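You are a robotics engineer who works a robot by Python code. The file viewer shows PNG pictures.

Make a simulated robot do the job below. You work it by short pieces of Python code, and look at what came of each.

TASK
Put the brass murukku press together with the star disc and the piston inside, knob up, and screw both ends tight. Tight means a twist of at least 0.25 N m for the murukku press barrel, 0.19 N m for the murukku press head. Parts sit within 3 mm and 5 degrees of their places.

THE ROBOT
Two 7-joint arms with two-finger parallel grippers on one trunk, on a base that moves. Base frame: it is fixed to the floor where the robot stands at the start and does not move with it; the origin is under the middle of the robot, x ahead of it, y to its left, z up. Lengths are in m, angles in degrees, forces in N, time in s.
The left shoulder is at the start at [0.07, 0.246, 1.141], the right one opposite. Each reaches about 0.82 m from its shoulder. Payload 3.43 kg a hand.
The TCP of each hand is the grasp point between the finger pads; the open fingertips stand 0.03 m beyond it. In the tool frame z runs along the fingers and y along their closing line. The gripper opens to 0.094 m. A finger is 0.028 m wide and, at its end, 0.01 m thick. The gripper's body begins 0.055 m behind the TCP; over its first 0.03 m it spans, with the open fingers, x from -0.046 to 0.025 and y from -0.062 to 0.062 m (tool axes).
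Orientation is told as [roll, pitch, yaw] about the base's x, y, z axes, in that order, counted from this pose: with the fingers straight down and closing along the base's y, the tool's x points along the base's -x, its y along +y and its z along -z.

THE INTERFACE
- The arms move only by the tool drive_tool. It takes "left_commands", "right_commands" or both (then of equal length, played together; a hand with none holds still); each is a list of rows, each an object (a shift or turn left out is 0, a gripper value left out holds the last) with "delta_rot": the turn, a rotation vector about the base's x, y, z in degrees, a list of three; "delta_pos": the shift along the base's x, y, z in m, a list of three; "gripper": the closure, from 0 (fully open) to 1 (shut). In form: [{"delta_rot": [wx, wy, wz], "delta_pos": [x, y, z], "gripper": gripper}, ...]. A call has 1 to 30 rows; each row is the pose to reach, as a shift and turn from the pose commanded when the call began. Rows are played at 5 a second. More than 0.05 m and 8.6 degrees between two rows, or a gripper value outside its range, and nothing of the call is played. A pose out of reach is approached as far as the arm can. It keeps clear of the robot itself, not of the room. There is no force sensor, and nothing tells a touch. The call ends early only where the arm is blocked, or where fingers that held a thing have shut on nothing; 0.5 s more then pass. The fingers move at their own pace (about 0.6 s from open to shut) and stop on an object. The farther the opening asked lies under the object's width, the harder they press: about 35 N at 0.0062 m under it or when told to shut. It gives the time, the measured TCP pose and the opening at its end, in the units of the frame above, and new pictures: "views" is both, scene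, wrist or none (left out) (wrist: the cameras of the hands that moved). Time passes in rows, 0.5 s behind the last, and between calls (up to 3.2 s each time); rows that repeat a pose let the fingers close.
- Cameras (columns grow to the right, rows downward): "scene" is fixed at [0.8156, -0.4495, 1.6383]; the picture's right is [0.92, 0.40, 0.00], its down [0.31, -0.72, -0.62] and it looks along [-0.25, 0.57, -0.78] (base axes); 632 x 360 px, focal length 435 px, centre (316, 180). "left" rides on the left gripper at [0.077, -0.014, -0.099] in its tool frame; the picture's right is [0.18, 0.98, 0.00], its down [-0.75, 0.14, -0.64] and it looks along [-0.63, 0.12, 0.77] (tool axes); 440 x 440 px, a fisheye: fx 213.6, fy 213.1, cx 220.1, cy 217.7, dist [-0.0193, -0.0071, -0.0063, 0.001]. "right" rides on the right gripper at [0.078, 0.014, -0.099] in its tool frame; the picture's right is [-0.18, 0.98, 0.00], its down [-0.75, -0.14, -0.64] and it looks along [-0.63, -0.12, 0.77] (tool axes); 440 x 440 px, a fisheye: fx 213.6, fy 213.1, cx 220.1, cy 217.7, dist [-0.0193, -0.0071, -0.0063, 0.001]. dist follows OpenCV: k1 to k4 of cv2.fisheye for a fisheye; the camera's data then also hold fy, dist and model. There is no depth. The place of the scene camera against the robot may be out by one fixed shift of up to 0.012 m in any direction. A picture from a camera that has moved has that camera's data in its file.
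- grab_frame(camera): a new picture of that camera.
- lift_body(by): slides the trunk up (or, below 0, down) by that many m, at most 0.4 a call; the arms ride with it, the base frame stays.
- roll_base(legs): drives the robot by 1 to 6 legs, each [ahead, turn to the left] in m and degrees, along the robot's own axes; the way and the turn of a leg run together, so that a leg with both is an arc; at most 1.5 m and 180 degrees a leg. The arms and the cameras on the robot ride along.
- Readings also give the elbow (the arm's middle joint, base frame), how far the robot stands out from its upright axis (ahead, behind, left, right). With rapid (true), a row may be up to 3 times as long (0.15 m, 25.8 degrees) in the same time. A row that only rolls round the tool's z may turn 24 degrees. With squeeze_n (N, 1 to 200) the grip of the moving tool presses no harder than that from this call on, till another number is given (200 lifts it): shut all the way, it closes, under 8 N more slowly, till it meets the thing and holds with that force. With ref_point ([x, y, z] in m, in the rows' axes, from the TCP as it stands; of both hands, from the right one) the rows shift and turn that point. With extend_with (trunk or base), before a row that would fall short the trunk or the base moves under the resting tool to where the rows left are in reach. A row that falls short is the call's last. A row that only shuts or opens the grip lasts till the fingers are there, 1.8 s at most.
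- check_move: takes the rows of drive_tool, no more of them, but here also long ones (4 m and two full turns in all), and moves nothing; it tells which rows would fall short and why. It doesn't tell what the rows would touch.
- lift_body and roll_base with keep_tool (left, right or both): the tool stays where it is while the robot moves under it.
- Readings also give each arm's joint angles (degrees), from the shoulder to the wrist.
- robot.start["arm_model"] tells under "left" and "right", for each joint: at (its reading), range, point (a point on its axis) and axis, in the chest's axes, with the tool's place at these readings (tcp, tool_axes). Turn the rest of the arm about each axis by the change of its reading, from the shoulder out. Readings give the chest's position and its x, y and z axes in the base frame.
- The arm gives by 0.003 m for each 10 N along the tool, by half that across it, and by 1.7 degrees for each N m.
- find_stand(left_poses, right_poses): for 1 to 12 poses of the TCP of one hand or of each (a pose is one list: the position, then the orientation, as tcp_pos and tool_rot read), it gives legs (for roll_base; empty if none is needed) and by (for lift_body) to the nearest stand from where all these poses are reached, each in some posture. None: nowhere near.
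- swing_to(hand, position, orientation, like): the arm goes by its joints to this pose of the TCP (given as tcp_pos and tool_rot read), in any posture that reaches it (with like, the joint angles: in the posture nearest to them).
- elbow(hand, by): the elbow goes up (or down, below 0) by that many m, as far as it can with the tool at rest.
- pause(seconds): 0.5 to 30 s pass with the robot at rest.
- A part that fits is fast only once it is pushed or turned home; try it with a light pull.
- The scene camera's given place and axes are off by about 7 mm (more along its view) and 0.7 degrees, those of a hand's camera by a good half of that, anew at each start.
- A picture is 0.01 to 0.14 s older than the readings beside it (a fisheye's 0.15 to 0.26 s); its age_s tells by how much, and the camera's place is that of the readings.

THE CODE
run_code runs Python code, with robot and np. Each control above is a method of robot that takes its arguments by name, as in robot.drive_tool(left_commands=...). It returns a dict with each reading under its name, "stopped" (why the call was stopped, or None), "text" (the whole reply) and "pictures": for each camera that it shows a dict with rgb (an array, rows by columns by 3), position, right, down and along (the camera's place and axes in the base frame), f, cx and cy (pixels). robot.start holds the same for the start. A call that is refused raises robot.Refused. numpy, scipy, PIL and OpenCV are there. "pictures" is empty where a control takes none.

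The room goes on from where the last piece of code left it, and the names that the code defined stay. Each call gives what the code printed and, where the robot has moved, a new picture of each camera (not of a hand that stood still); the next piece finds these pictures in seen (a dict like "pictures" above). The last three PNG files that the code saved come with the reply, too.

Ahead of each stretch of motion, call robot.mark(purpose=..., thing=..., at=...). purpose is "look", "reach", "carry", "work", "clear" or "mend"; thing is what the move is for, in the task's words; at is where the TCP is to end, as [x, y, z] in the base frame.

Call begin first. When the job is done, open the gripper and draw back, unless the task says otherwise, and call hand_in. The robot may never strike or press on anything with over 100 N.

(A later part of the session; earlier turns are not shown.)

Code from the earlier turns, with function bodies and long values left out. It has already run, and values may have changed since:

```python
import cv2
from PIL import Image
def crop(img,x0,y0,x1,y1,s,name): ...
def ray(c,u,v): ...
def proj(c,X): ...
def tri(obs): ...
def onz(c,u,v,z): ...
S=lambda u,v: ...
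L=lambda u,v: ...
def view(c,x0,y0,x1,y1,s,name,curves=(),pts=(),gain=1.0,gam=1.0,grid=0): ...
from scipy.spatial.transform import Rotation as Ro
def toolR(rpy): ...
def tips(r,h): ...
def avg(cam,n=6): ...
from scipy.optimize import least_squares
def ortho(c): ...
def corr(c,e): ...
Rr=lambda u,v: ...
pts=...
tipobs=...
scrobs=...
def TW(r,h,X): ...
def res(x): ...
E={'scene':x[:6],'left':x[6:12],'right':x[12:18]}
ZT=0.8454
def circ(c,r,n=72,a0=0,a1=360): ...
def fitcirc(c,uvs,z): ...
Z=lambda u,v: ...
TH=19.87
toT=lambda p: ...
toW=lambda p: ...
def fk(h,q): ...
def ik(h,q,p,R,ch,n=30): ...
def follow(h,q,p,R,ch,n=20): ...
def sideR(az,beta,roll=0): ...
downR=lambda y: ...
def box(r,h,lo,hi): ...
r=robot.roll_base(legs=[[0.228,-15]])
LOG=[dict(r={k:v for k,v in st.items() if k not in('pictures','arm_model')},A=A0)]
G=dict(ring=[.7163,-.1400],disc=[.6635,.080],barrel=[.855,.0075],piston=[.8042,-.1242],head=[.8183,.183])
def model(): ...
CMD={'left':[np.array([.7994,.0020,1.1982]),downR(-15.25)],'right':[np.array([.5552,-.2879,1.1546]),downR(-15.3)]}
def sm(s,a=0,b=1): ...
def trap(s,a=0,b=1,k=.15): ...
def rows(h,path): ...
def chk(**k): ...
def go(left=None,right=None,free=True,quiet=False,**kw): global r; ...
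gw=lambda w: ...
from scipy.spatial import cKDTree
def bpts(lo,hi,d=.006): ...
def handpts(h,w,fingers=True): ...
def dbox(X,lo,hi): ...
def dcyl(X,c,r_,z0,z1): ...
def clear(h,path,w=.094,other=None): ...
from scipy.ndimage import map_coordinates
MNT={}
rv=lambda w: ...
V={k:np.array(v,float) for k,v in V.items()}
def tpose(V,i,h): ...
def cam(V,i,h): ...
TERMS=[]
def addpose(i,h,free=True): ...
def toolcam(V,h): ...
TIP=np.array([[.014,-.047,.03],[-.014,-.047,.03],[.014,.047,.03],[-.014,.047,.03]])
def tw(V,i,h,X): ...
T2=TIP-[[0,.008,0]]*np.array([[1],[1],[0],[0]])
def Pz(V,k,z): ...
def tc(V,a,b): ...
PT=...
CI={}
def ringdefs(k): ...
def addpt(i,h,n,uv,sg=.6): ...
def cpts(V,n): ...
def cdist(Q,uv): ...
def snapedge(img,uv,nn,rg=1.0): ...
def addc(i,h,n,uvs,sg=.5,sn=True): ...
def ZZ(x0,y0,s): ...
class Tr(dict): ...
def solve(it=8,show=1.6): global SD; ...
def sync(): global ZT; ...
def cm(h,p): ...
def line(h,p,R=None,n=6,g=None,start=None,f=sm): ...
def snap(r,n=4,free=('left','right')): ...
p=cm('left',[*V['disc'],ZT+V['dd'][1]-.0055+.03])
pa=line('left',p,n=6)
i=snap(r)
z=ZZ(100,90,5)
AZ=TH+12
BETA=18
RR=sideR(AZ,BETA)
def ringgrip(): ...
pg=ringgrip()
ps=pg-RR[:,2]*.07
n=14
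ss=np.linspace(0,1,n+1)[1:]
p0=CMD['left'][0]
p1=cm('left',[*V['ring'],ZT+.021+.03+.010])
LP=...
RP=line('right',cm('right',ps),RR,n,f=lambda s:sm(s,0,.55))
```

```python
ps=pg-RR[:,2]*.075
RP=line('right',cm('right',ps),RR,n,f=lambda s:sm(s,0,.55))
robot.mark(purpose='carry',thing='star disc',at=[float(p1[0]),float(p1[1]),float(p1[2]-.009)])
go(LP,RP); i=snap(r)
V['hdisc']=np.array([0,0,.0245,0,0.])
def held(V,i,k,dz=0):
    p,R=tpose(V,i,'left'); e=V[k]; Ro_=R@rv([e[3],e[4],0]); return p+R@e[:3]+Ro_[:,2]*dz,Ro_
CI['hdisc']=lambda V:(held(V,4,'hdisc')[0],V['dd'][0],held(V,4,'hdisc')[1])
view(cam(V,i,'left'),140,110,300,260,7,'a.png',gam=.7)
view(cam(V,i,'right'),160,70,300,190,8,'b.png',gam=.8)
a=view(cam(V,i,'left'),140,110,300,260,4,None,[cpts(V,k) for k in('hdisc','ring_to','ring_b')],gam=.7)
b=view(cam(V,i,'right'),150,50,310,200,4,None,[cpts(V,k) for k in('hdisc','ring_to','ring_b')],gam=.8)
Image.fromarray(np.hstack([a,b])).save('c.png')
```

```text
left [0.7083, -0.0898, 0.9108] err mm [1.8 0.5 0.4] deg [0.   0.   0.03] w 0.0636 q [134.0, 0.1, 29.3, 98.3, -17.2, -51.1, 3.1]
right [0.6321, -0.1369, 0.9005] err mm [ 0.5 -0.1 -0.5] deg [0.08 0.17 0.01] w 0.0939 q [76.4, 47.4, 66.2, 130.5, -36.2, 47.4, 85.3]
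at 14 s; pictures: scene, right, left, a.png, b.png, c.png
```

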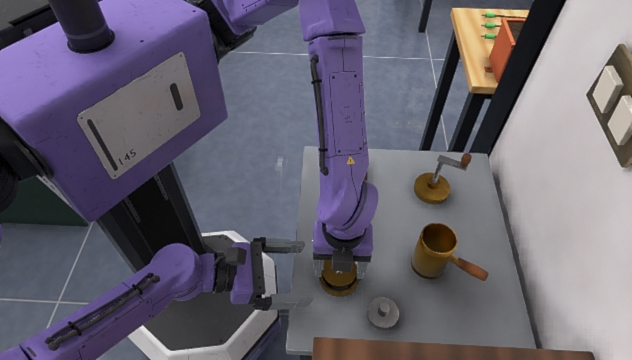

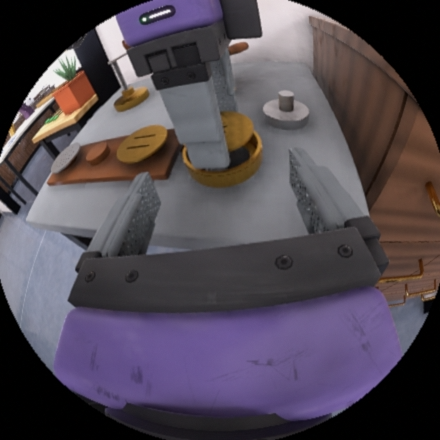

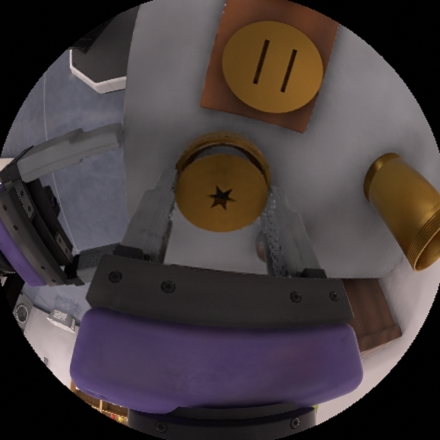

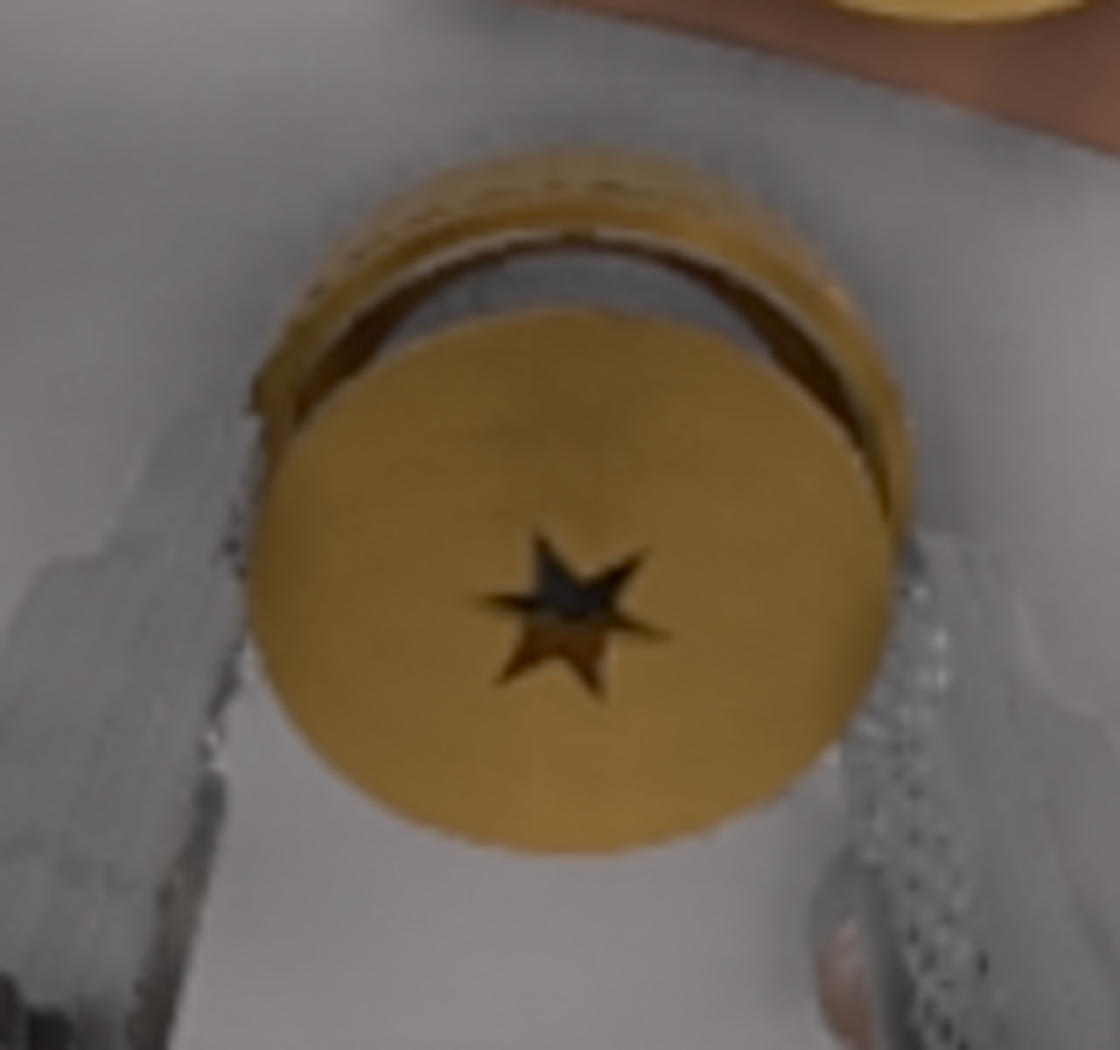

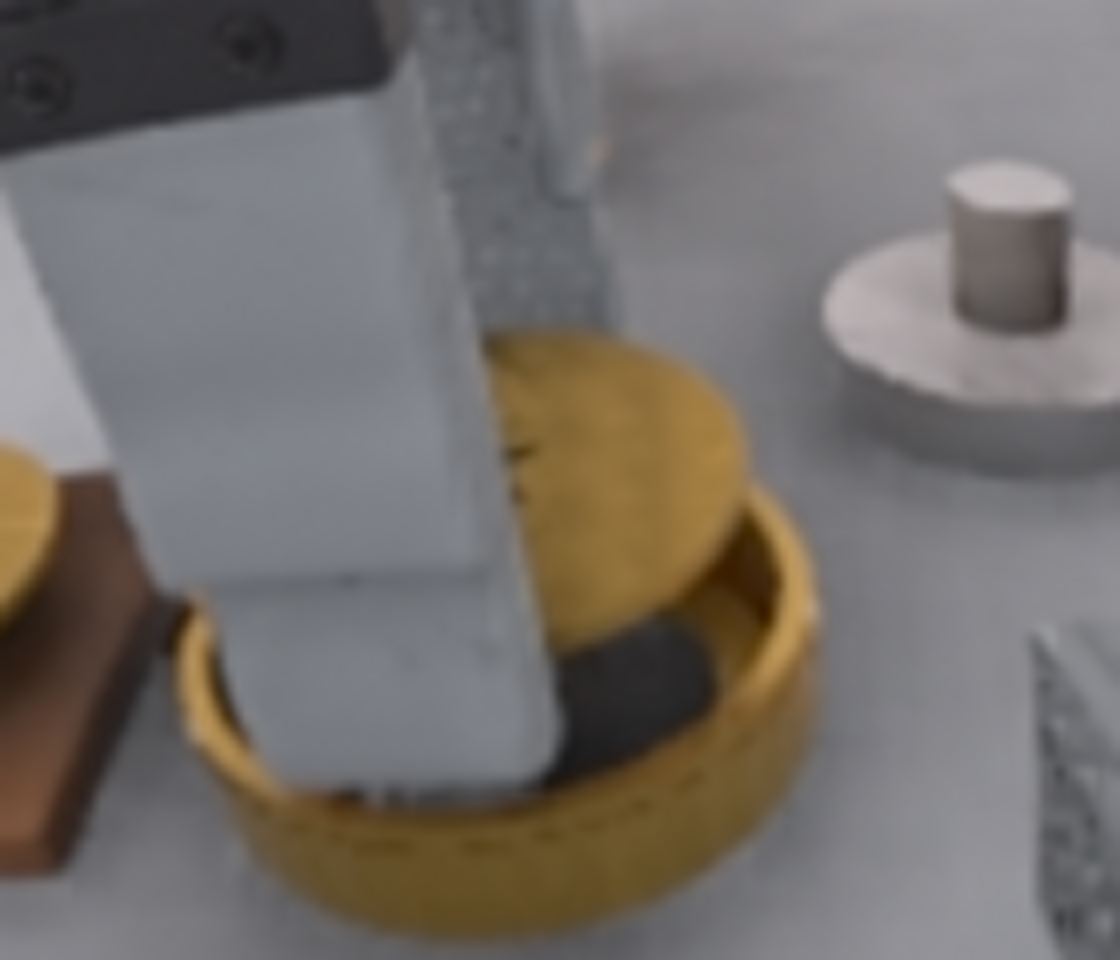

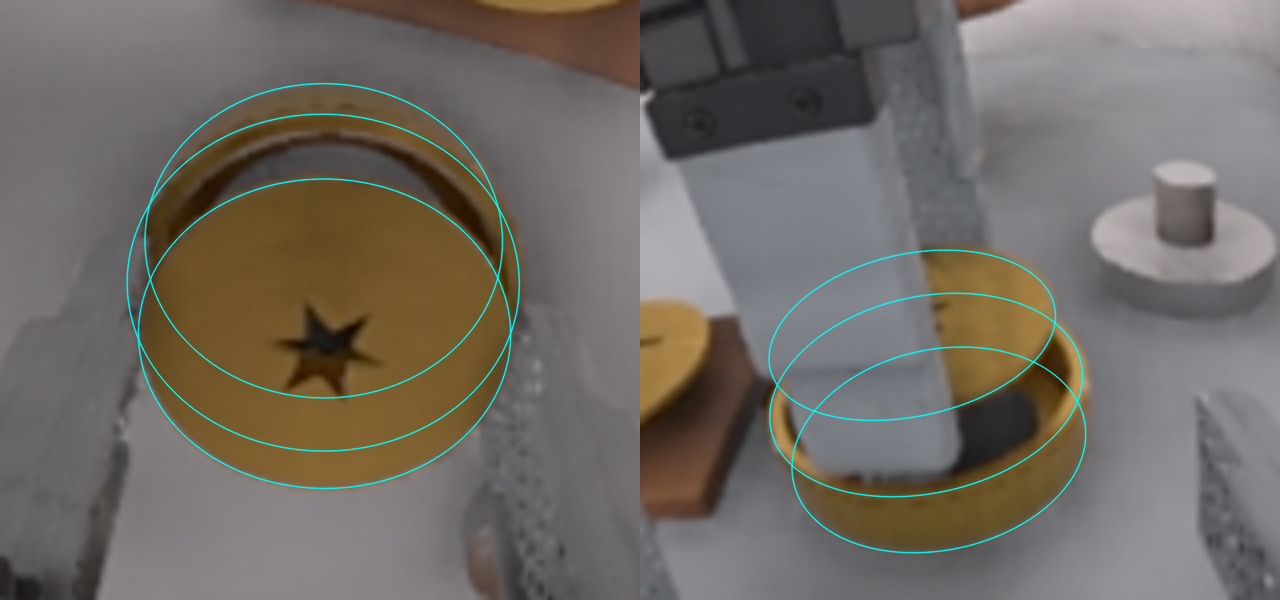

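```python
z=ZZ(140,110,7)
addc(4,'left','hdisc',z((243,590),(305,420),(420,337),(570,308),(730,342),(850,450),(897,590),(840,735),(720,822),(565,856),(410,822),(290,725)))
PT['hstar']=lambda V:held(V,4,'hdisc',-.0003)[0]; addpt(4,'left','hstar',z((570,614))[0])
addc(4,'left','ring_b',z((350,245),(460,168),(575,145),(690,170),(790,240)))
addc(4,'left','ring_to',z((914,480),(897,385),(262,375)))
addc(4,'left','ring_ti',z((310,392),(400,296),(490,250),(660,248),(760,305),(845,400),(885,490)))
z=ZZ(160,70,8)
addc(4,'right','hdisc',z((540,330),(620,340),(700,378),(748,460),(720,560),(640,622),(570,652)))
addc(4,'right','ring_to',z((176,680),(816,600),(795,520)));addc(4,'right','ring_b',z((290,883),(380,928),(480,940),(610,910),(730,840),(795,770)))
addc(4,'right','ring_ti',z((213,680),(250,748),(779,590),(750,672),(660,748),(570,788)))
addc(4,'right','p_k',z((946,185),(1005,159),(1073,190),(1010,212)));addc(4,'right','p_t',z((822,312),(870,255),(900,382),(1020,408)));addc(4,'right','p_kb',z((965,318),(1012,334),(1060,320)))
TERMS.append(('hdp',lambda V:V['hdisc'][[1,3,4]]/[.0003,.01,.03]))
def status(*ks):
    for k in ks: print(k,V[k],(SD[k]*1000).round(1))
solve(4); status('Eleft','Eright','oleft','oright','zt','ring','rd','dd','hdisc','piston','pd')
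c,Rd=held(V,4,'hdisc'); print('disc-ring top mm',(c-Pz(V,'ring',V['rd'][3]))*1000, tpose(V,4,'left')[0])
view(cam(V,4,'left'),190,20,440,290,5,'a.png',[cpts(V,k) for k in('slot','b_b','b_to')],[PT['rack3'](V),PT['rack4'](V)],gam=.7);
```

```text
cost 231.91713213363047 step 0.0002870179096539044
2right:slot [-1.1  0.6 -4.4  0.5 -0.7 -1. ]
2right:disc [-0.8 -1.5 -3.8 -0.5]
4left:ring_b [ 3.8 -1.2 -0.8 -1.4  3. ]
4left:ring_ti [ 4.   2.5 -0.1 -0.5  3.2  2.2 -0.9]
Eleft [-0.0004 -0.0052 -0.0017  0.0009 -0.0035 -0.005 ] [0.4 0.4 0.6 1.6 2.  1.7]
Eright [ 0.0008  0.0048  0.0095 -0.0114 -0.0006 -0.0007] [0.4 0.4 0.6 2.  1.8 2. ]
oleft [ 0.0008  0.0002 -0.0004 -0.0002 -0.0009 -0.0013] [0.3 0.3 0.4 0.9 0.9 0.9]
oright [ 0.     -0.0009 -0.0004  0.0015 -0.0011  0.0014] [0.3 0.4 0.4 0.9 0.9 0.9]
zt [0.8487] [0.5]
ring [ 0.7082 -0.0904] [0.4 0.4]
rd [0.0375 0.034  0.0259 0.0202 0.002 ] [ 0.2  0.2  0.4  0.4 31.6]
dd [0.0325 0.0231] [0.1 0.4]
hdisc [ 0.0002  0.      0.0247 -0.0134 -0.0128] [ 0.4  0.2  0.6  7.2 11.4]
piston [ 0.8042 -0.1263] [0.7 0.5]
pd [0.028  0.0134 0.0086 0.0351] [0.2 0.4 0.2 0.5]
disc-ring top mm [-0.9741  0.5176 16.5841] [ 0.7072 -0.0901  0.9102]
at 14 s; pictures: a.png
```

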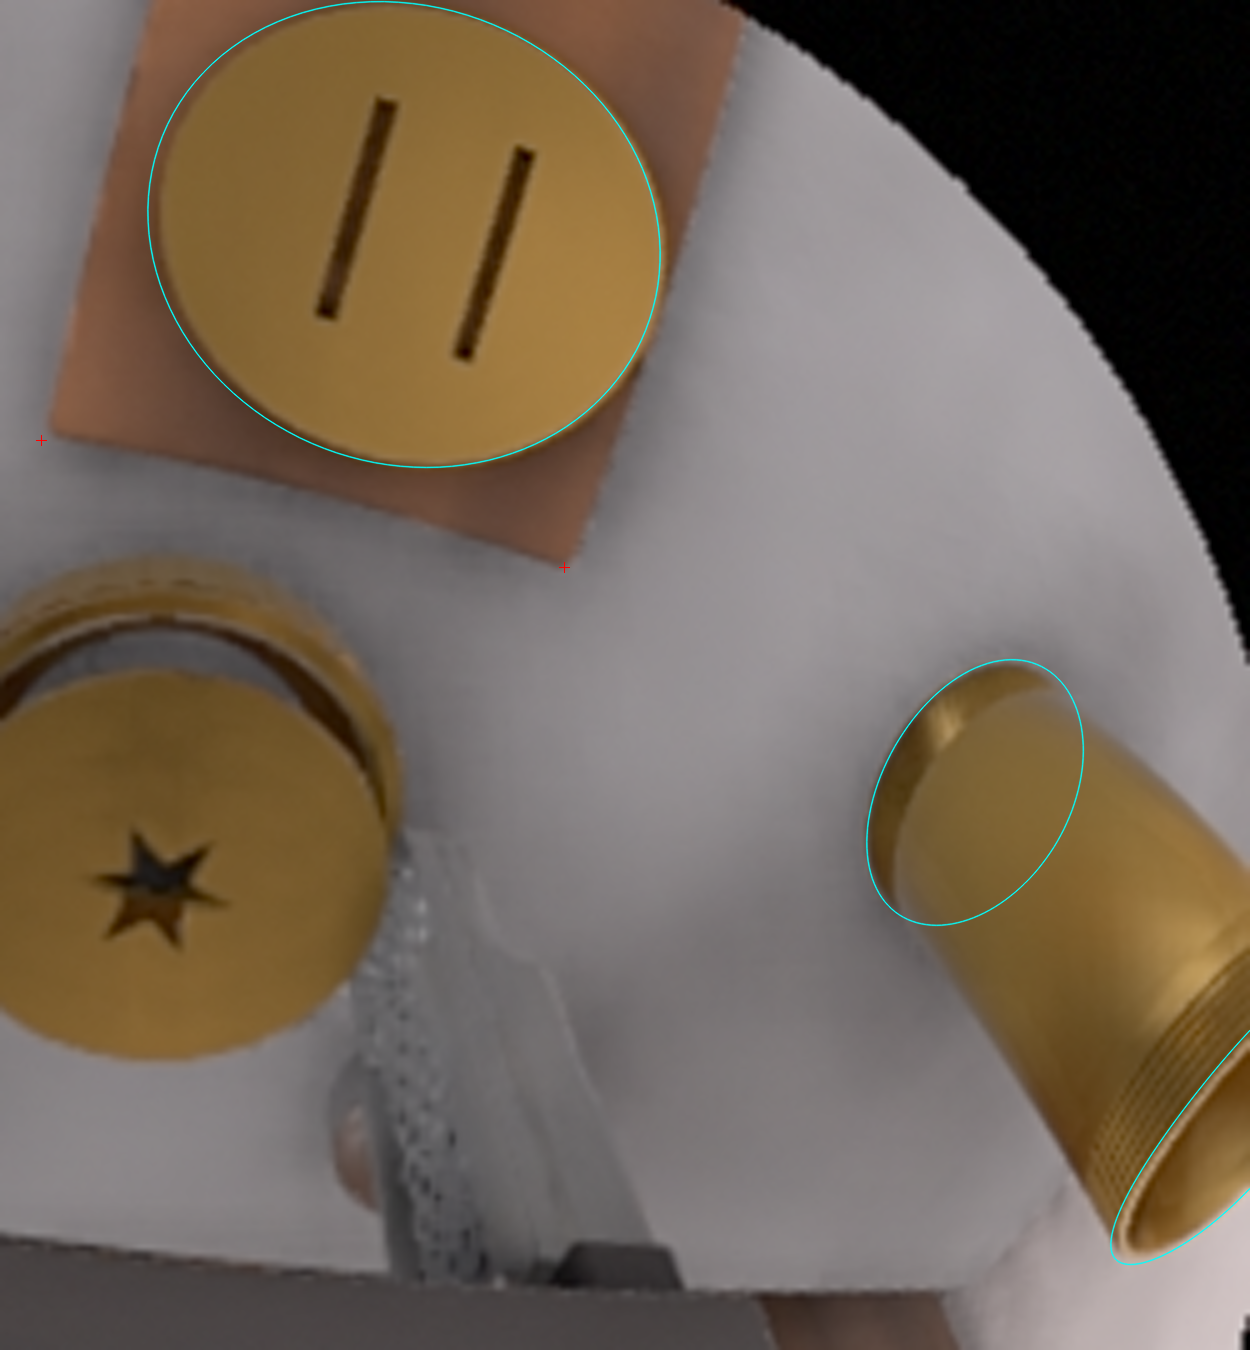

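```python
z=ZZ(190,20,5)
addpt(4,'left','rack3',z((49,430))[0]);addpt(4,'left','rack4',z((571,565))[0]);addpt(4,'left','slot',z((427,228))[0],1)
addc(4,'left','slot',z((159,200),(230,55),(560,60),(667,250),(605,405),(430,467),(250,392)))
addc(4,'left','b_b',z((868,840),(885,765),(940,692),(1010,661)));addc(4,'left','b_ti',z((1127,1238),(1160,1165),(1225,1075),(1180,1243),(1230,1205)))
solve(4); status('oleft','zt','ring','rd','hdisc','barrel','bd')
c,Rd=held(V,4,'hdisc'); d=c-Pz(V,'ring',V['rd'][3]); print('disc-ring top mm',d*1000, tpose(V,4,'left')[0])
assert np.hypot(*d[:2])<.003
gap=tpose(V,4,'left')[0][2]-.03-V['zt'][0]-V['rd'][3]
p=CMD['left'][0]-[d[0],d[1],gap-.0018]
robot.mark(purpose='carry',thing='star disc',at=list(map(float,p)))
pa=line('left',p,n=3); pa+=[(p,pa[-1][1],None),(p,pa[-1][1],gw(.074))]
go(pa); i=snap(r)
a=view(cam(V,i,'left'),140,100,300,260,4,None,gam=.7)
b=view(cam(V,i,'right'),150,60,310,220,4,None,gam=.8)
Image.fromarray(np.hstack([a,b])).save('c.png')
```

```text
cost 250.17077427324435 step 0.00020063355662062085
2right:slot [-1.6 -0.  -4.6  0.7 -0.5 -1. ]
2right:disc [-0.9 -1.2 -3.6 -0.7]
4left:ring_b [ 3.7 -1.2 -0.7 -1.2  3.2]
4left:ring_ti [ 3.7  2.3 -0.2 -0.4  3.4  2.5 -0.7]
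4right:ring_b [ 0.6 -0.1  0.2  1.3  3.6  0.8]
oleft [ 0.0008  0.0002 -0.0005 -0.0002 -0.0009 -0.0014] [0.3 0.3 0.4 0.9 0.9 0.9]
zt [0.8487] [0.5]
ring [ 0.708  -0.0904] [0.4 0.3]
rd [0.0374 0.0339 0.026  0.0204 0.002 ] [ 0.1  0.2  0.4  0.4 31.6]
hdisc [ 0.0002 -0.      0.0247 -0.015  -0.015 ] [ 0.4  0.2  0.6  7.3 11.4]
barrel [0.8549 0.0033] [0.6 0.5]
bd [0.0332 0.0291 0.0984] [0.4 0.2 0.4]
disc-ring top mm [-1.089   0.4564 16.6764] [ 0.707  -0.0902  0.9104]
left [0.7087, -0.0909, 0.9] err mm [ 1.1 -0.1 -0.8] deg [0.   0.   0.03] w 0.0738 q [132.6, -0.4, 28.8, 97.6, -17.7, -50.1, 2.8]
right [0.6323, -0.137, 0.9003] err mm [ 0.7 -0.2 -0.7] deg [0.08 0.17 0.01] w 0.0939 q [76.4, 47.4, 66.2, 130.5, -36.2, 47.4, 85.3]
at 16 s; pictures: scene, left, c.png
```

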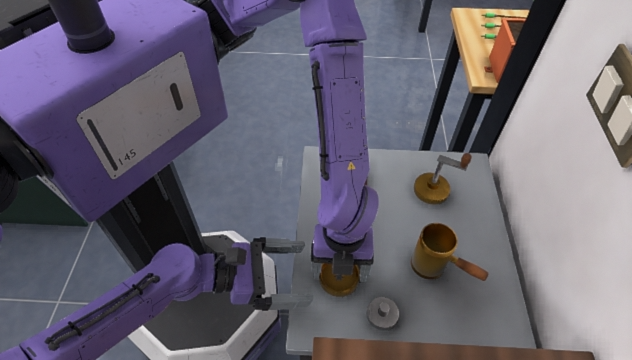

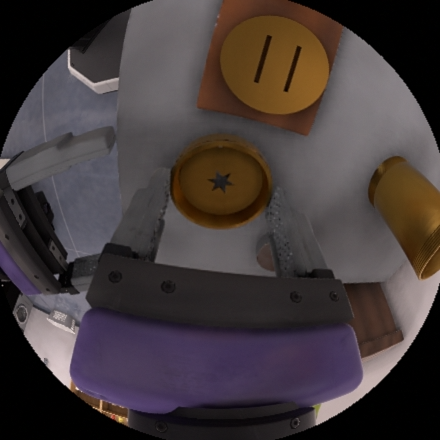

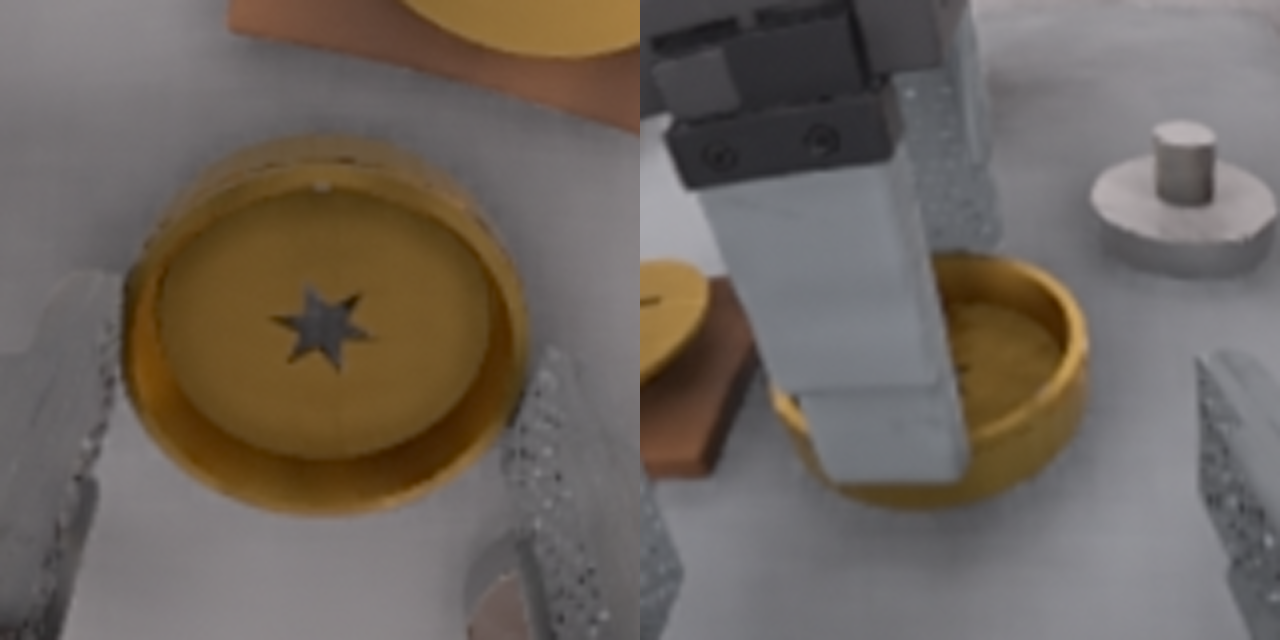

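```python
V['din']=np.array([*V['ring'],.006]); CI['din']=lambda V:(Pz(V,'din',V['din'][2]),V['dd'][0]); PT['din']=lambda V:Pz(V,'din',V['din'][2])
z=ZZ(140,100,4); addpt(5,'left','din',z((321,329))[0]); addc(5,'left','din',z((160,315),(205,415),(320,458),(440,418),(490,315)))
addc(5,'left','ring_to',z((320,516),(220,492),(430,488),(150,425),(490,440),(527,335))); addpt(5,'left','rack3',z((228,29))[0])
z=ZZ(150-160,60,4); addc(5,'right','din',z((965,302),(1010,307),(1050,328))); addc(5,'right','ring_to',z((970,254),(1030,265),(1075,300)))
solve(3,3); status('din','ring','rd')
Zs=ZZ(400,140,8);Zl=ZZ(95,10,5);Zr=ZZ(50,40,6)
X,e=tri([(cam(V,0,'scene'),*Zs((690,1098))[0]),(cam(V,1,'left'),*Zl((617,888))[0]),(cam(V,2,'right'),*Zr((850,137))[0])]); d=X-Pz(V,'barrel',0); print(d,e,np.degrees(np.arctan2(d[1],d[0])))
pg=ringgrip(); sync()
X=pg+handpts('right',.084)@RR.T; tr=cKDTree(X)
for a in list(range(100,200,10))+list(range(-130,-60,10)):
    u=np.array([np.cos(np.radians(a)),np.sin(np.radians(a)),0]); H=np.array([Pz(V,'ring',d[2]+dz)+u*t for t in np.arange(.04,.101,.005) for dz in(.005,.02)])
    print(a,round(tr.query(H)[0].min()-.01,3),end='; ')
```

```text
cost 272.79754560544075 step 9.808965574009328e-05
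din [ 0.7096 -0.0922  0.0041] [0.5 0.6 0.8]
ring [ 0.7081 -0.0904] [0.4 0.3]
rd [0.0374 0.0339 0.026  0.0203 0.002 ] [ 0.1  0.2  0.4  0.3 31.6]
[ 0.0979 -0.0195  0.0592] [0.0017, 0.002, 0.0007] -11.263376399863741
100 0.02; 110 0.017; 120 0.013; 130 0.01; 140 0.007; 150 0.003; 160 -0.002; 170 -0.008; 180 -0.007; 190 -0.008; -130 -0.009; -120 -0.008; -110 -0.008; -100 -0.004; -90 0.001; -80 0.005; -70 0.009;
at 16 s; pictures: none, as the robot has not moved
```

```python
n=15; ss=np.linspace(0,1,n+1)[1:]
p0=CMD['left'][0]; p1=cm('left',[*V['barrel'],ZT+.098+.03+.012]); YB=-101.3
LP=[(np.r_[p0[:2]+(p1-p0)[:2]*sm(s,.2,.95),p0[2]+(p1[2]+.012-p0[2])*sm(s,0,.5)-.012*sm(s,.75,1)],downR(TH-90+(YB-TH+90)*sm(s,.2,.9)),gw(.082)) for s in ss]
pg=cm('right',ringgrip()+np.array([np.sin(np.radians(AZ)),-np.cos(np.radians(AZ)),0])*.0015)
RP=line('right',pg,RR,n,g=gw(.083),f=lambda s:sm(s,.4,1))
LP.append(LP[-1]); RP.append((pg,RR,1.0))
a=clear('left',LP,.082,RP); b=clear('right',RP,.083,other=LP)
chk(left=LP,right=RP)
assert min(a,b)>0
robot.mark(purpose='reach',thing='murukku press barrel (left hand) and its bottom ring (right hand)',at=[float(p1[0]),float(p1[1]),float(p1[2]-.034)])
go(LP,RP,squeeze_n=30); i=snap(r)
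view(cam(V,i,'left'),120,80,320,270,5,'a.png',[cpts(V,k) for k in('b_to','b_b')],gam=.7)
view(cam(V,i,'right'),140,120,300,250,7,'b.png',gam=.8);
```

```text
left {'table': (0.0272, 0), 'rack': (0.0401, 0), 'ring': (0.0065, 0), 'barrel': (0.0096, 14), 'piston': (0.0338, 0), 'other': (0.0204, 0)}
right {'table': (0.0013, 15), 'rack': (0.0011, 14), 'ring': (0.0023, 14), 'piston': (0.0318, 14), 'other': (0.0134, 0)}
every row is in reach
left [0.8551, 0.0031, 0.9867] err mm [ 0.9 -0.1 -2.2] deg [ 0.29 -0.06  0.2 ] w 0.0819 q [125.6, 18.9, 34.5, 73.2, -19.2, -80.1, -35.9]
right [0.694, -0.1011, 0.8782] err mm [ 0.7 -0.7  0.7] deg [ 0.18  0.11 -0.  ] w 0.0753 q [74.6, 34.2, 69.2, 114.8, -33.1, 44.5, 88.6]
at 20 s; pictures: scene, right, left, a.png, b.png
```

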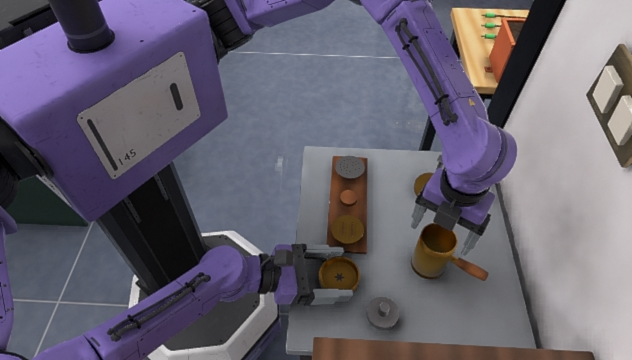

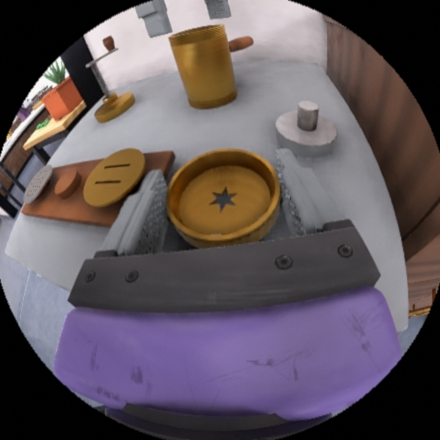

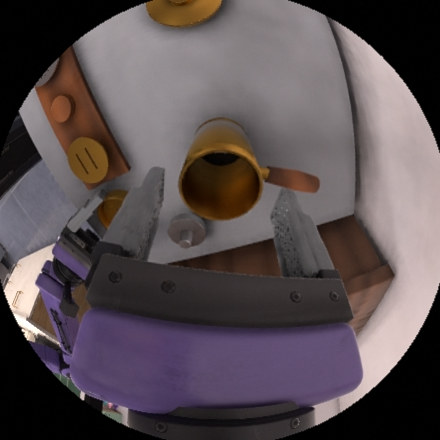

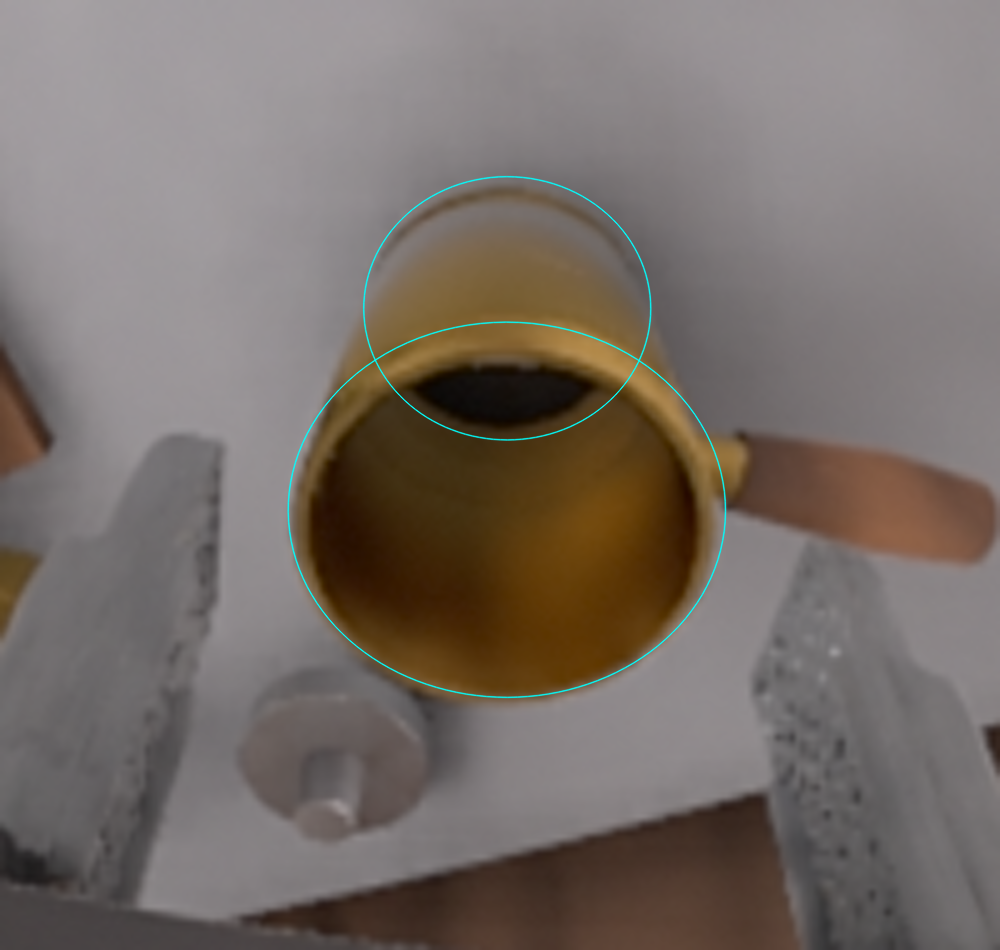

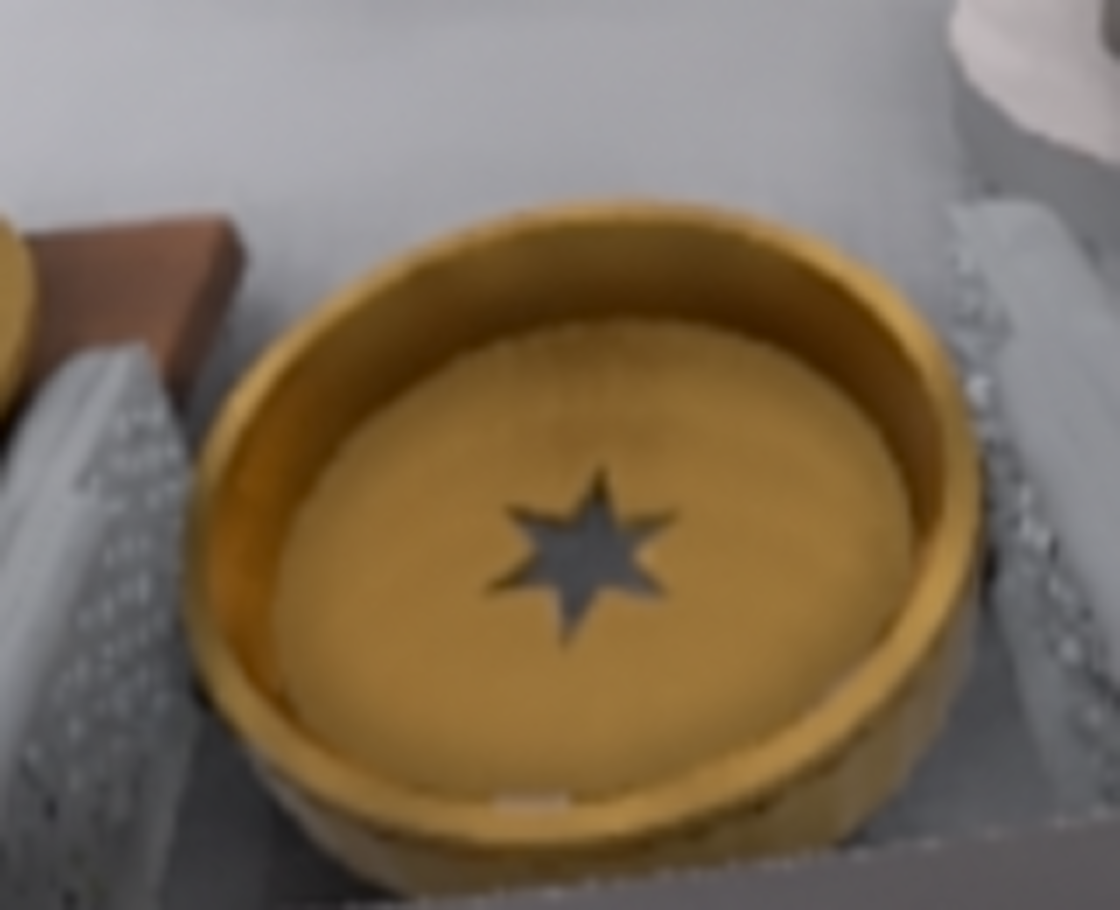

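```python
z=ZZ(120,80,5)
addc(6,'left','b_ti',z((309,520),(345,430),(420,377),(590,377),(665,435),(701,520),(670,615),(340,615)))
addc(6,'left','b_to',z((505,704),(400,680),(610,680),(296,520)));addc(6,'left','b_b',z((430,208),(503,186),(580,208)))
addpt(6,'left','pknob',z((324,820))[0]);addc(6,'left','p_t',z((237,762),(428,765),(330,695),(265,815),(395,817)))
V['ring2']=V['ring'].copy()+[.0008,-.0012]; ringdefs('ring2'); V['din2']=V['din'].copy();CI['din2']=lambda V:(Pz(V,'din2',V['din'][2]),V['dd'][0]); PT['din2']=lambda V:Pz(V,'din2',V['din'][2])
z=ZZ(140,120,7)
addc(6,'right','ring2_to',z((183,560),(225,405),(350,292),(500,220),(640,198),(800,228),(920,320),(982,480),(240,745)))
addc(6,'right','ring2_ti',z((213,560),(260,400),(380,300),(620,225),(790,252),(900,338),(946,480),(890,640),(720,765),(420,797),(290,730)))
addc(6,'right','din2',z((275,600),(335,450),(470,352),(630,318),(790,350),(890,450),(912,530)));addpt(6,'right','din2',z((585,553))[0])
solve(4,2); status('Eleft','Eright','oleft','oright','zt','ring2','din2','din','rd','barrel','bd','piston','pd'); print(tpose(V,6,'left')[0],CMD['left'][0])
view(cam(V,6,'right'),70,0,270,140,6,'a.png',[cpts(V,k) for k in('b_to','b_b','h_b','h_t','h_hub')],[PT['rodtop'](V),PT['cknob'](V)],gam=.8);
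```

```text
cost 329.2239172633598 step 0.00032065122202534405
2right:slot [-1.5 -0.2 -4.8  0.6 -0.4 -0.9]
2right:disc [-1.  -1.2 -3.7 -0.8]
4left:ring_b [ 3.7 -1.1 -0.7 -1.2  3.2]
4left:ring_ti [ 3.5  2.3 -0.1 -0.2  3.5  2.4 -1. ]
Eleft [-0.0009 -0.0051 -0.0021  0.0009 -0.001  -0.0046] [0.3 0.3 0.5 1.4 1.6 1.4]
Eright [ 0.0009  0.0053  0.0096 -0.01   -0.0015 -0.0006] [0.4 0.4 0.5 1.8 1.7 1.9]
oleft [ 0.001   0.0001 -0.0007 -0.0003 -0.0003 -0.0016] [0.3 0.3 0.3 0.7 0.8 0.8]
oright [ 0.0002 -0.001  -0.0003  0.0014 -0.0009  0.0019] [0.3 0.3 0.2 0.7 0.7 0.8]
zt [0.8488] [0.4]
ring2 [ 0.7084 -0.092 ] [0.5 0.5]
din2 [ 0.7102 -0.0902  0.0041] [ 0.7  0.6 31.6]
din [ 0.7094 -0.0922  0.0042] [0.5 0.5 0.6]
rd [0.0374 0.0339 0.026  0.0202 0.002 ] [ 0.1  0.1  0.4  0.3 31.6]
barrel [0.8546 0.0027] [0.4 0.4]
bd [0.0323 0.0293 0.099 ] [0.2 0.1 0.4]
piston [ 0.8037 -0.1264] [0.5 0.4]
pd [0.028  0.0138 0.0087 0.0353] [0.2 0.3 0.2 0.5]
[0.8551 0.0036 0.9873] [0.8542 0.0032 0.9889]
at 20 s; pictures: a.png
```

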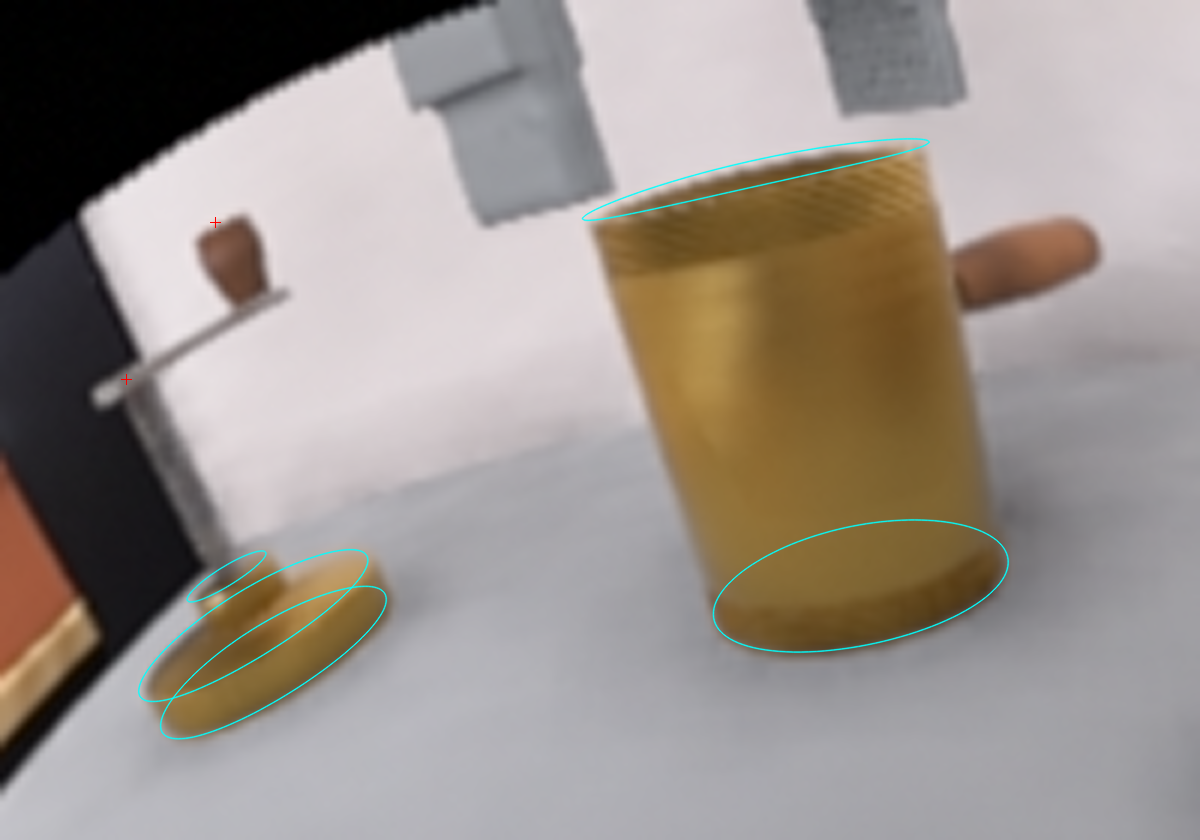

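```python
z=ZZ(70,0,6)
V['bb']=np.array([.033]); CI['b_b']=lambda V:(Pz(V,'barrel',.0005),V['bb'][0])
addc(6,'right','b_to',z((680,190),(770,166),(860,150),(593,224),(926,151)));addc(6,'right','b_b',z((740,648),(810,657),(900,640),(975,607)))
addc(6,'right','h_b',z((190,741),(290,700),(370,640)));addc(6,'right','h_t',z((145,692),(362,549)));addpt(6,'right','rodtop',z((131,376))[0],.8);addpt(6,'right','cknob',z((220,224))[0],.8);addc(6,'right','h_hub',z((194,602),(272,552)))
solve(4,3); status('ring2','din2','barrel','bd','bb','hd','head','cknob'); sync(); G['ring']=list(V['ring2'])
pt=tpose(V,6,'left')[0]; p=CMD['left'][0]+(np.array([*V['barrel'],ZT+V['bd'][2]-.022+.03])-pt); print(p)
robot.mark(purpose='reach',thing='murukku press barrel',at=list(map(float,p)))
pa=line('left',p,n=5); pa.append((p,pa[-1][1],1.0))
go(pa,squeeze_n=20); PB=p.copy()
assert .058<r['left_width']<.068
i=snap(r)
n=20; ss=np.linspace(0,1,n+1)[1:]
p0=p; p1=np.r_[cm('left',[*V['ring2'],0])[:2],p[2]+.0202+.008]; YR=YB+146.3
LP=[(np.r_[p0[:2]+(p1-p0)[:2]*sm(s,.15,.88),p0[2]+.062*sm(s,0,.3)+(p1[2]-p0[2]-.062)*sm(s,.75,1)],downR(YB+(YR-YB)*trap(s,.03,1,.1)),None) for s in ss]
clear('left',LP,.066); chk(left=LP);
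```

```text
cost 335.710765422734 step 0.000429863875284049
ring2 [ 0.7083 -0.0916] [0.5 0.5]
din2 [ 0.71   -0.0899  0.0041] [ 0.6  0.6 31.6]
barrel [0.8547 0.0025] [0.4 0.4]
bd [0.0316 0.0294 0.0986] [0.3 0.1 0.4]
bb [0.0328] [0.3]
hd [0.0377 0.0139 0.0129 0.0311 0.1028] [0.3 0.8 0.3 0.5 0.9]
head [0.8181 0.1799] [0.6 0.5]
cknob [0.8599 0.1761 0.1343] [1.8 2.3 1.3]
[0.8537 0.002  0.9574]
left [0.8556, 0.0034, 0.9572] err mm [ 1.9  1.4 -0.2] deg [ 0.18 -0.14 -0.  ] w 0.0643 q [122.9, 18.5, 33.6, 73.6, -21.5, -75.7, -37.4]
right [0.694, -0.1011, 0.8782] err mm [ 0.7 -0.7  0.7] deg [ 0.24  0.03 -0.  ] w 0.0752 q [74.6, 34.2, 69.3, 114.8, -33.2, 44.4, 88.7]
left {'barrel': (-0.0019, 1), 'head': (0.0599, 0), 'other': (0.0473, 15)}
every row is in reach
at 23 s; pictures: scene, left
```

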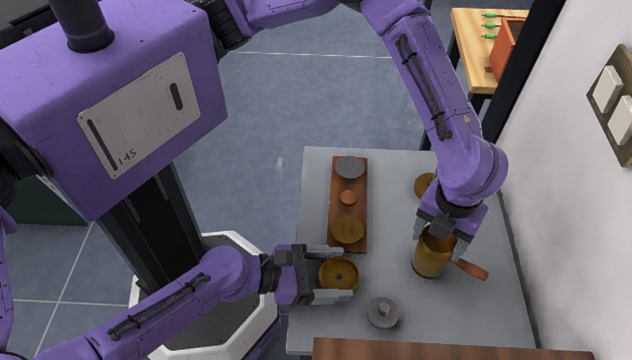

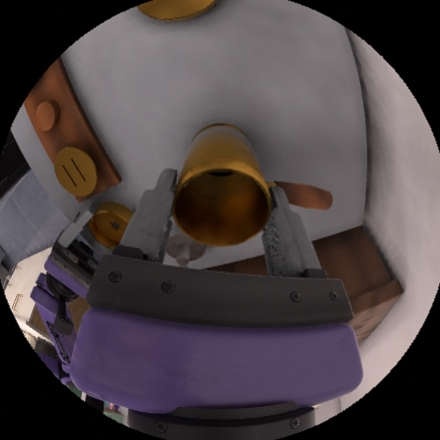

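```python
robot.mark(purpose='carry',thing='murukku press barrel',at=[float(p1[0]),float(p1[1]),float(p1[2]-.018)])
go(LP); i=snap(r); print(i)
V['hb']=np.array([0,0,.008,0,0.])
def hbdefs(i):
    CI[f'hb_b{i}']=lambda V:(held(V,i,'hb',V['bd'][2]-.0005)[0],V['bb'][0],held(V,i,'hb')[1])
    CI[f'hb_to{i}']=lambda V:(held(V,i,'hb')[0],V['bd'][0],held(V,i,'hb')[1])
    CI[f'hb_ti{i}']=lambda V:(held(V,i,'hb')[0],V['bd'][1],held(V,i,'hb')[1])
hbdefs(i)
view(cam(V,i,'left'),150,100,300,255,7,'a.png',gam=.7)
view(cam(V,i,'right'),140,120,300,255,7,'b.png',gam=.8)
a=view(cam(V,i,'left'),140,100,300,260,4,None,[cpts(V,k) for k in(f'hb_b{i}',f'hb_ti{i}','ring2_b')],gam=.7)
b=view(cam(V,i,'right'),140,100,300,260,4,None,[cpts(V,k) for k in(f'hb_b{i}','ring2_to')],gam=.8)
Image.fromarray(np.hstack([a,b])).save('c.png')
```

```text
left [0.7081, -0.0921, 0.9839] err mm [ 0.8 -0.4 -1.7] deg [-0.21 -0.07 -0.2 ] w 0.0643 q [149.4, -10.8, 20.9, 98.4, 13.1, -57.4, 100.2]
right [0.6944, -0.1011, 0.8782] err mm [ 1.1 -0.7  0.7] deg [ 0.24  0.03 -0.  ] w 0.0752 q [74.6, 34.2, 69.3, 114.9, -33.1, 44.5, 88.6]
8
at 27 s; pictures: scene, left, a.png, b.png, c.png
```

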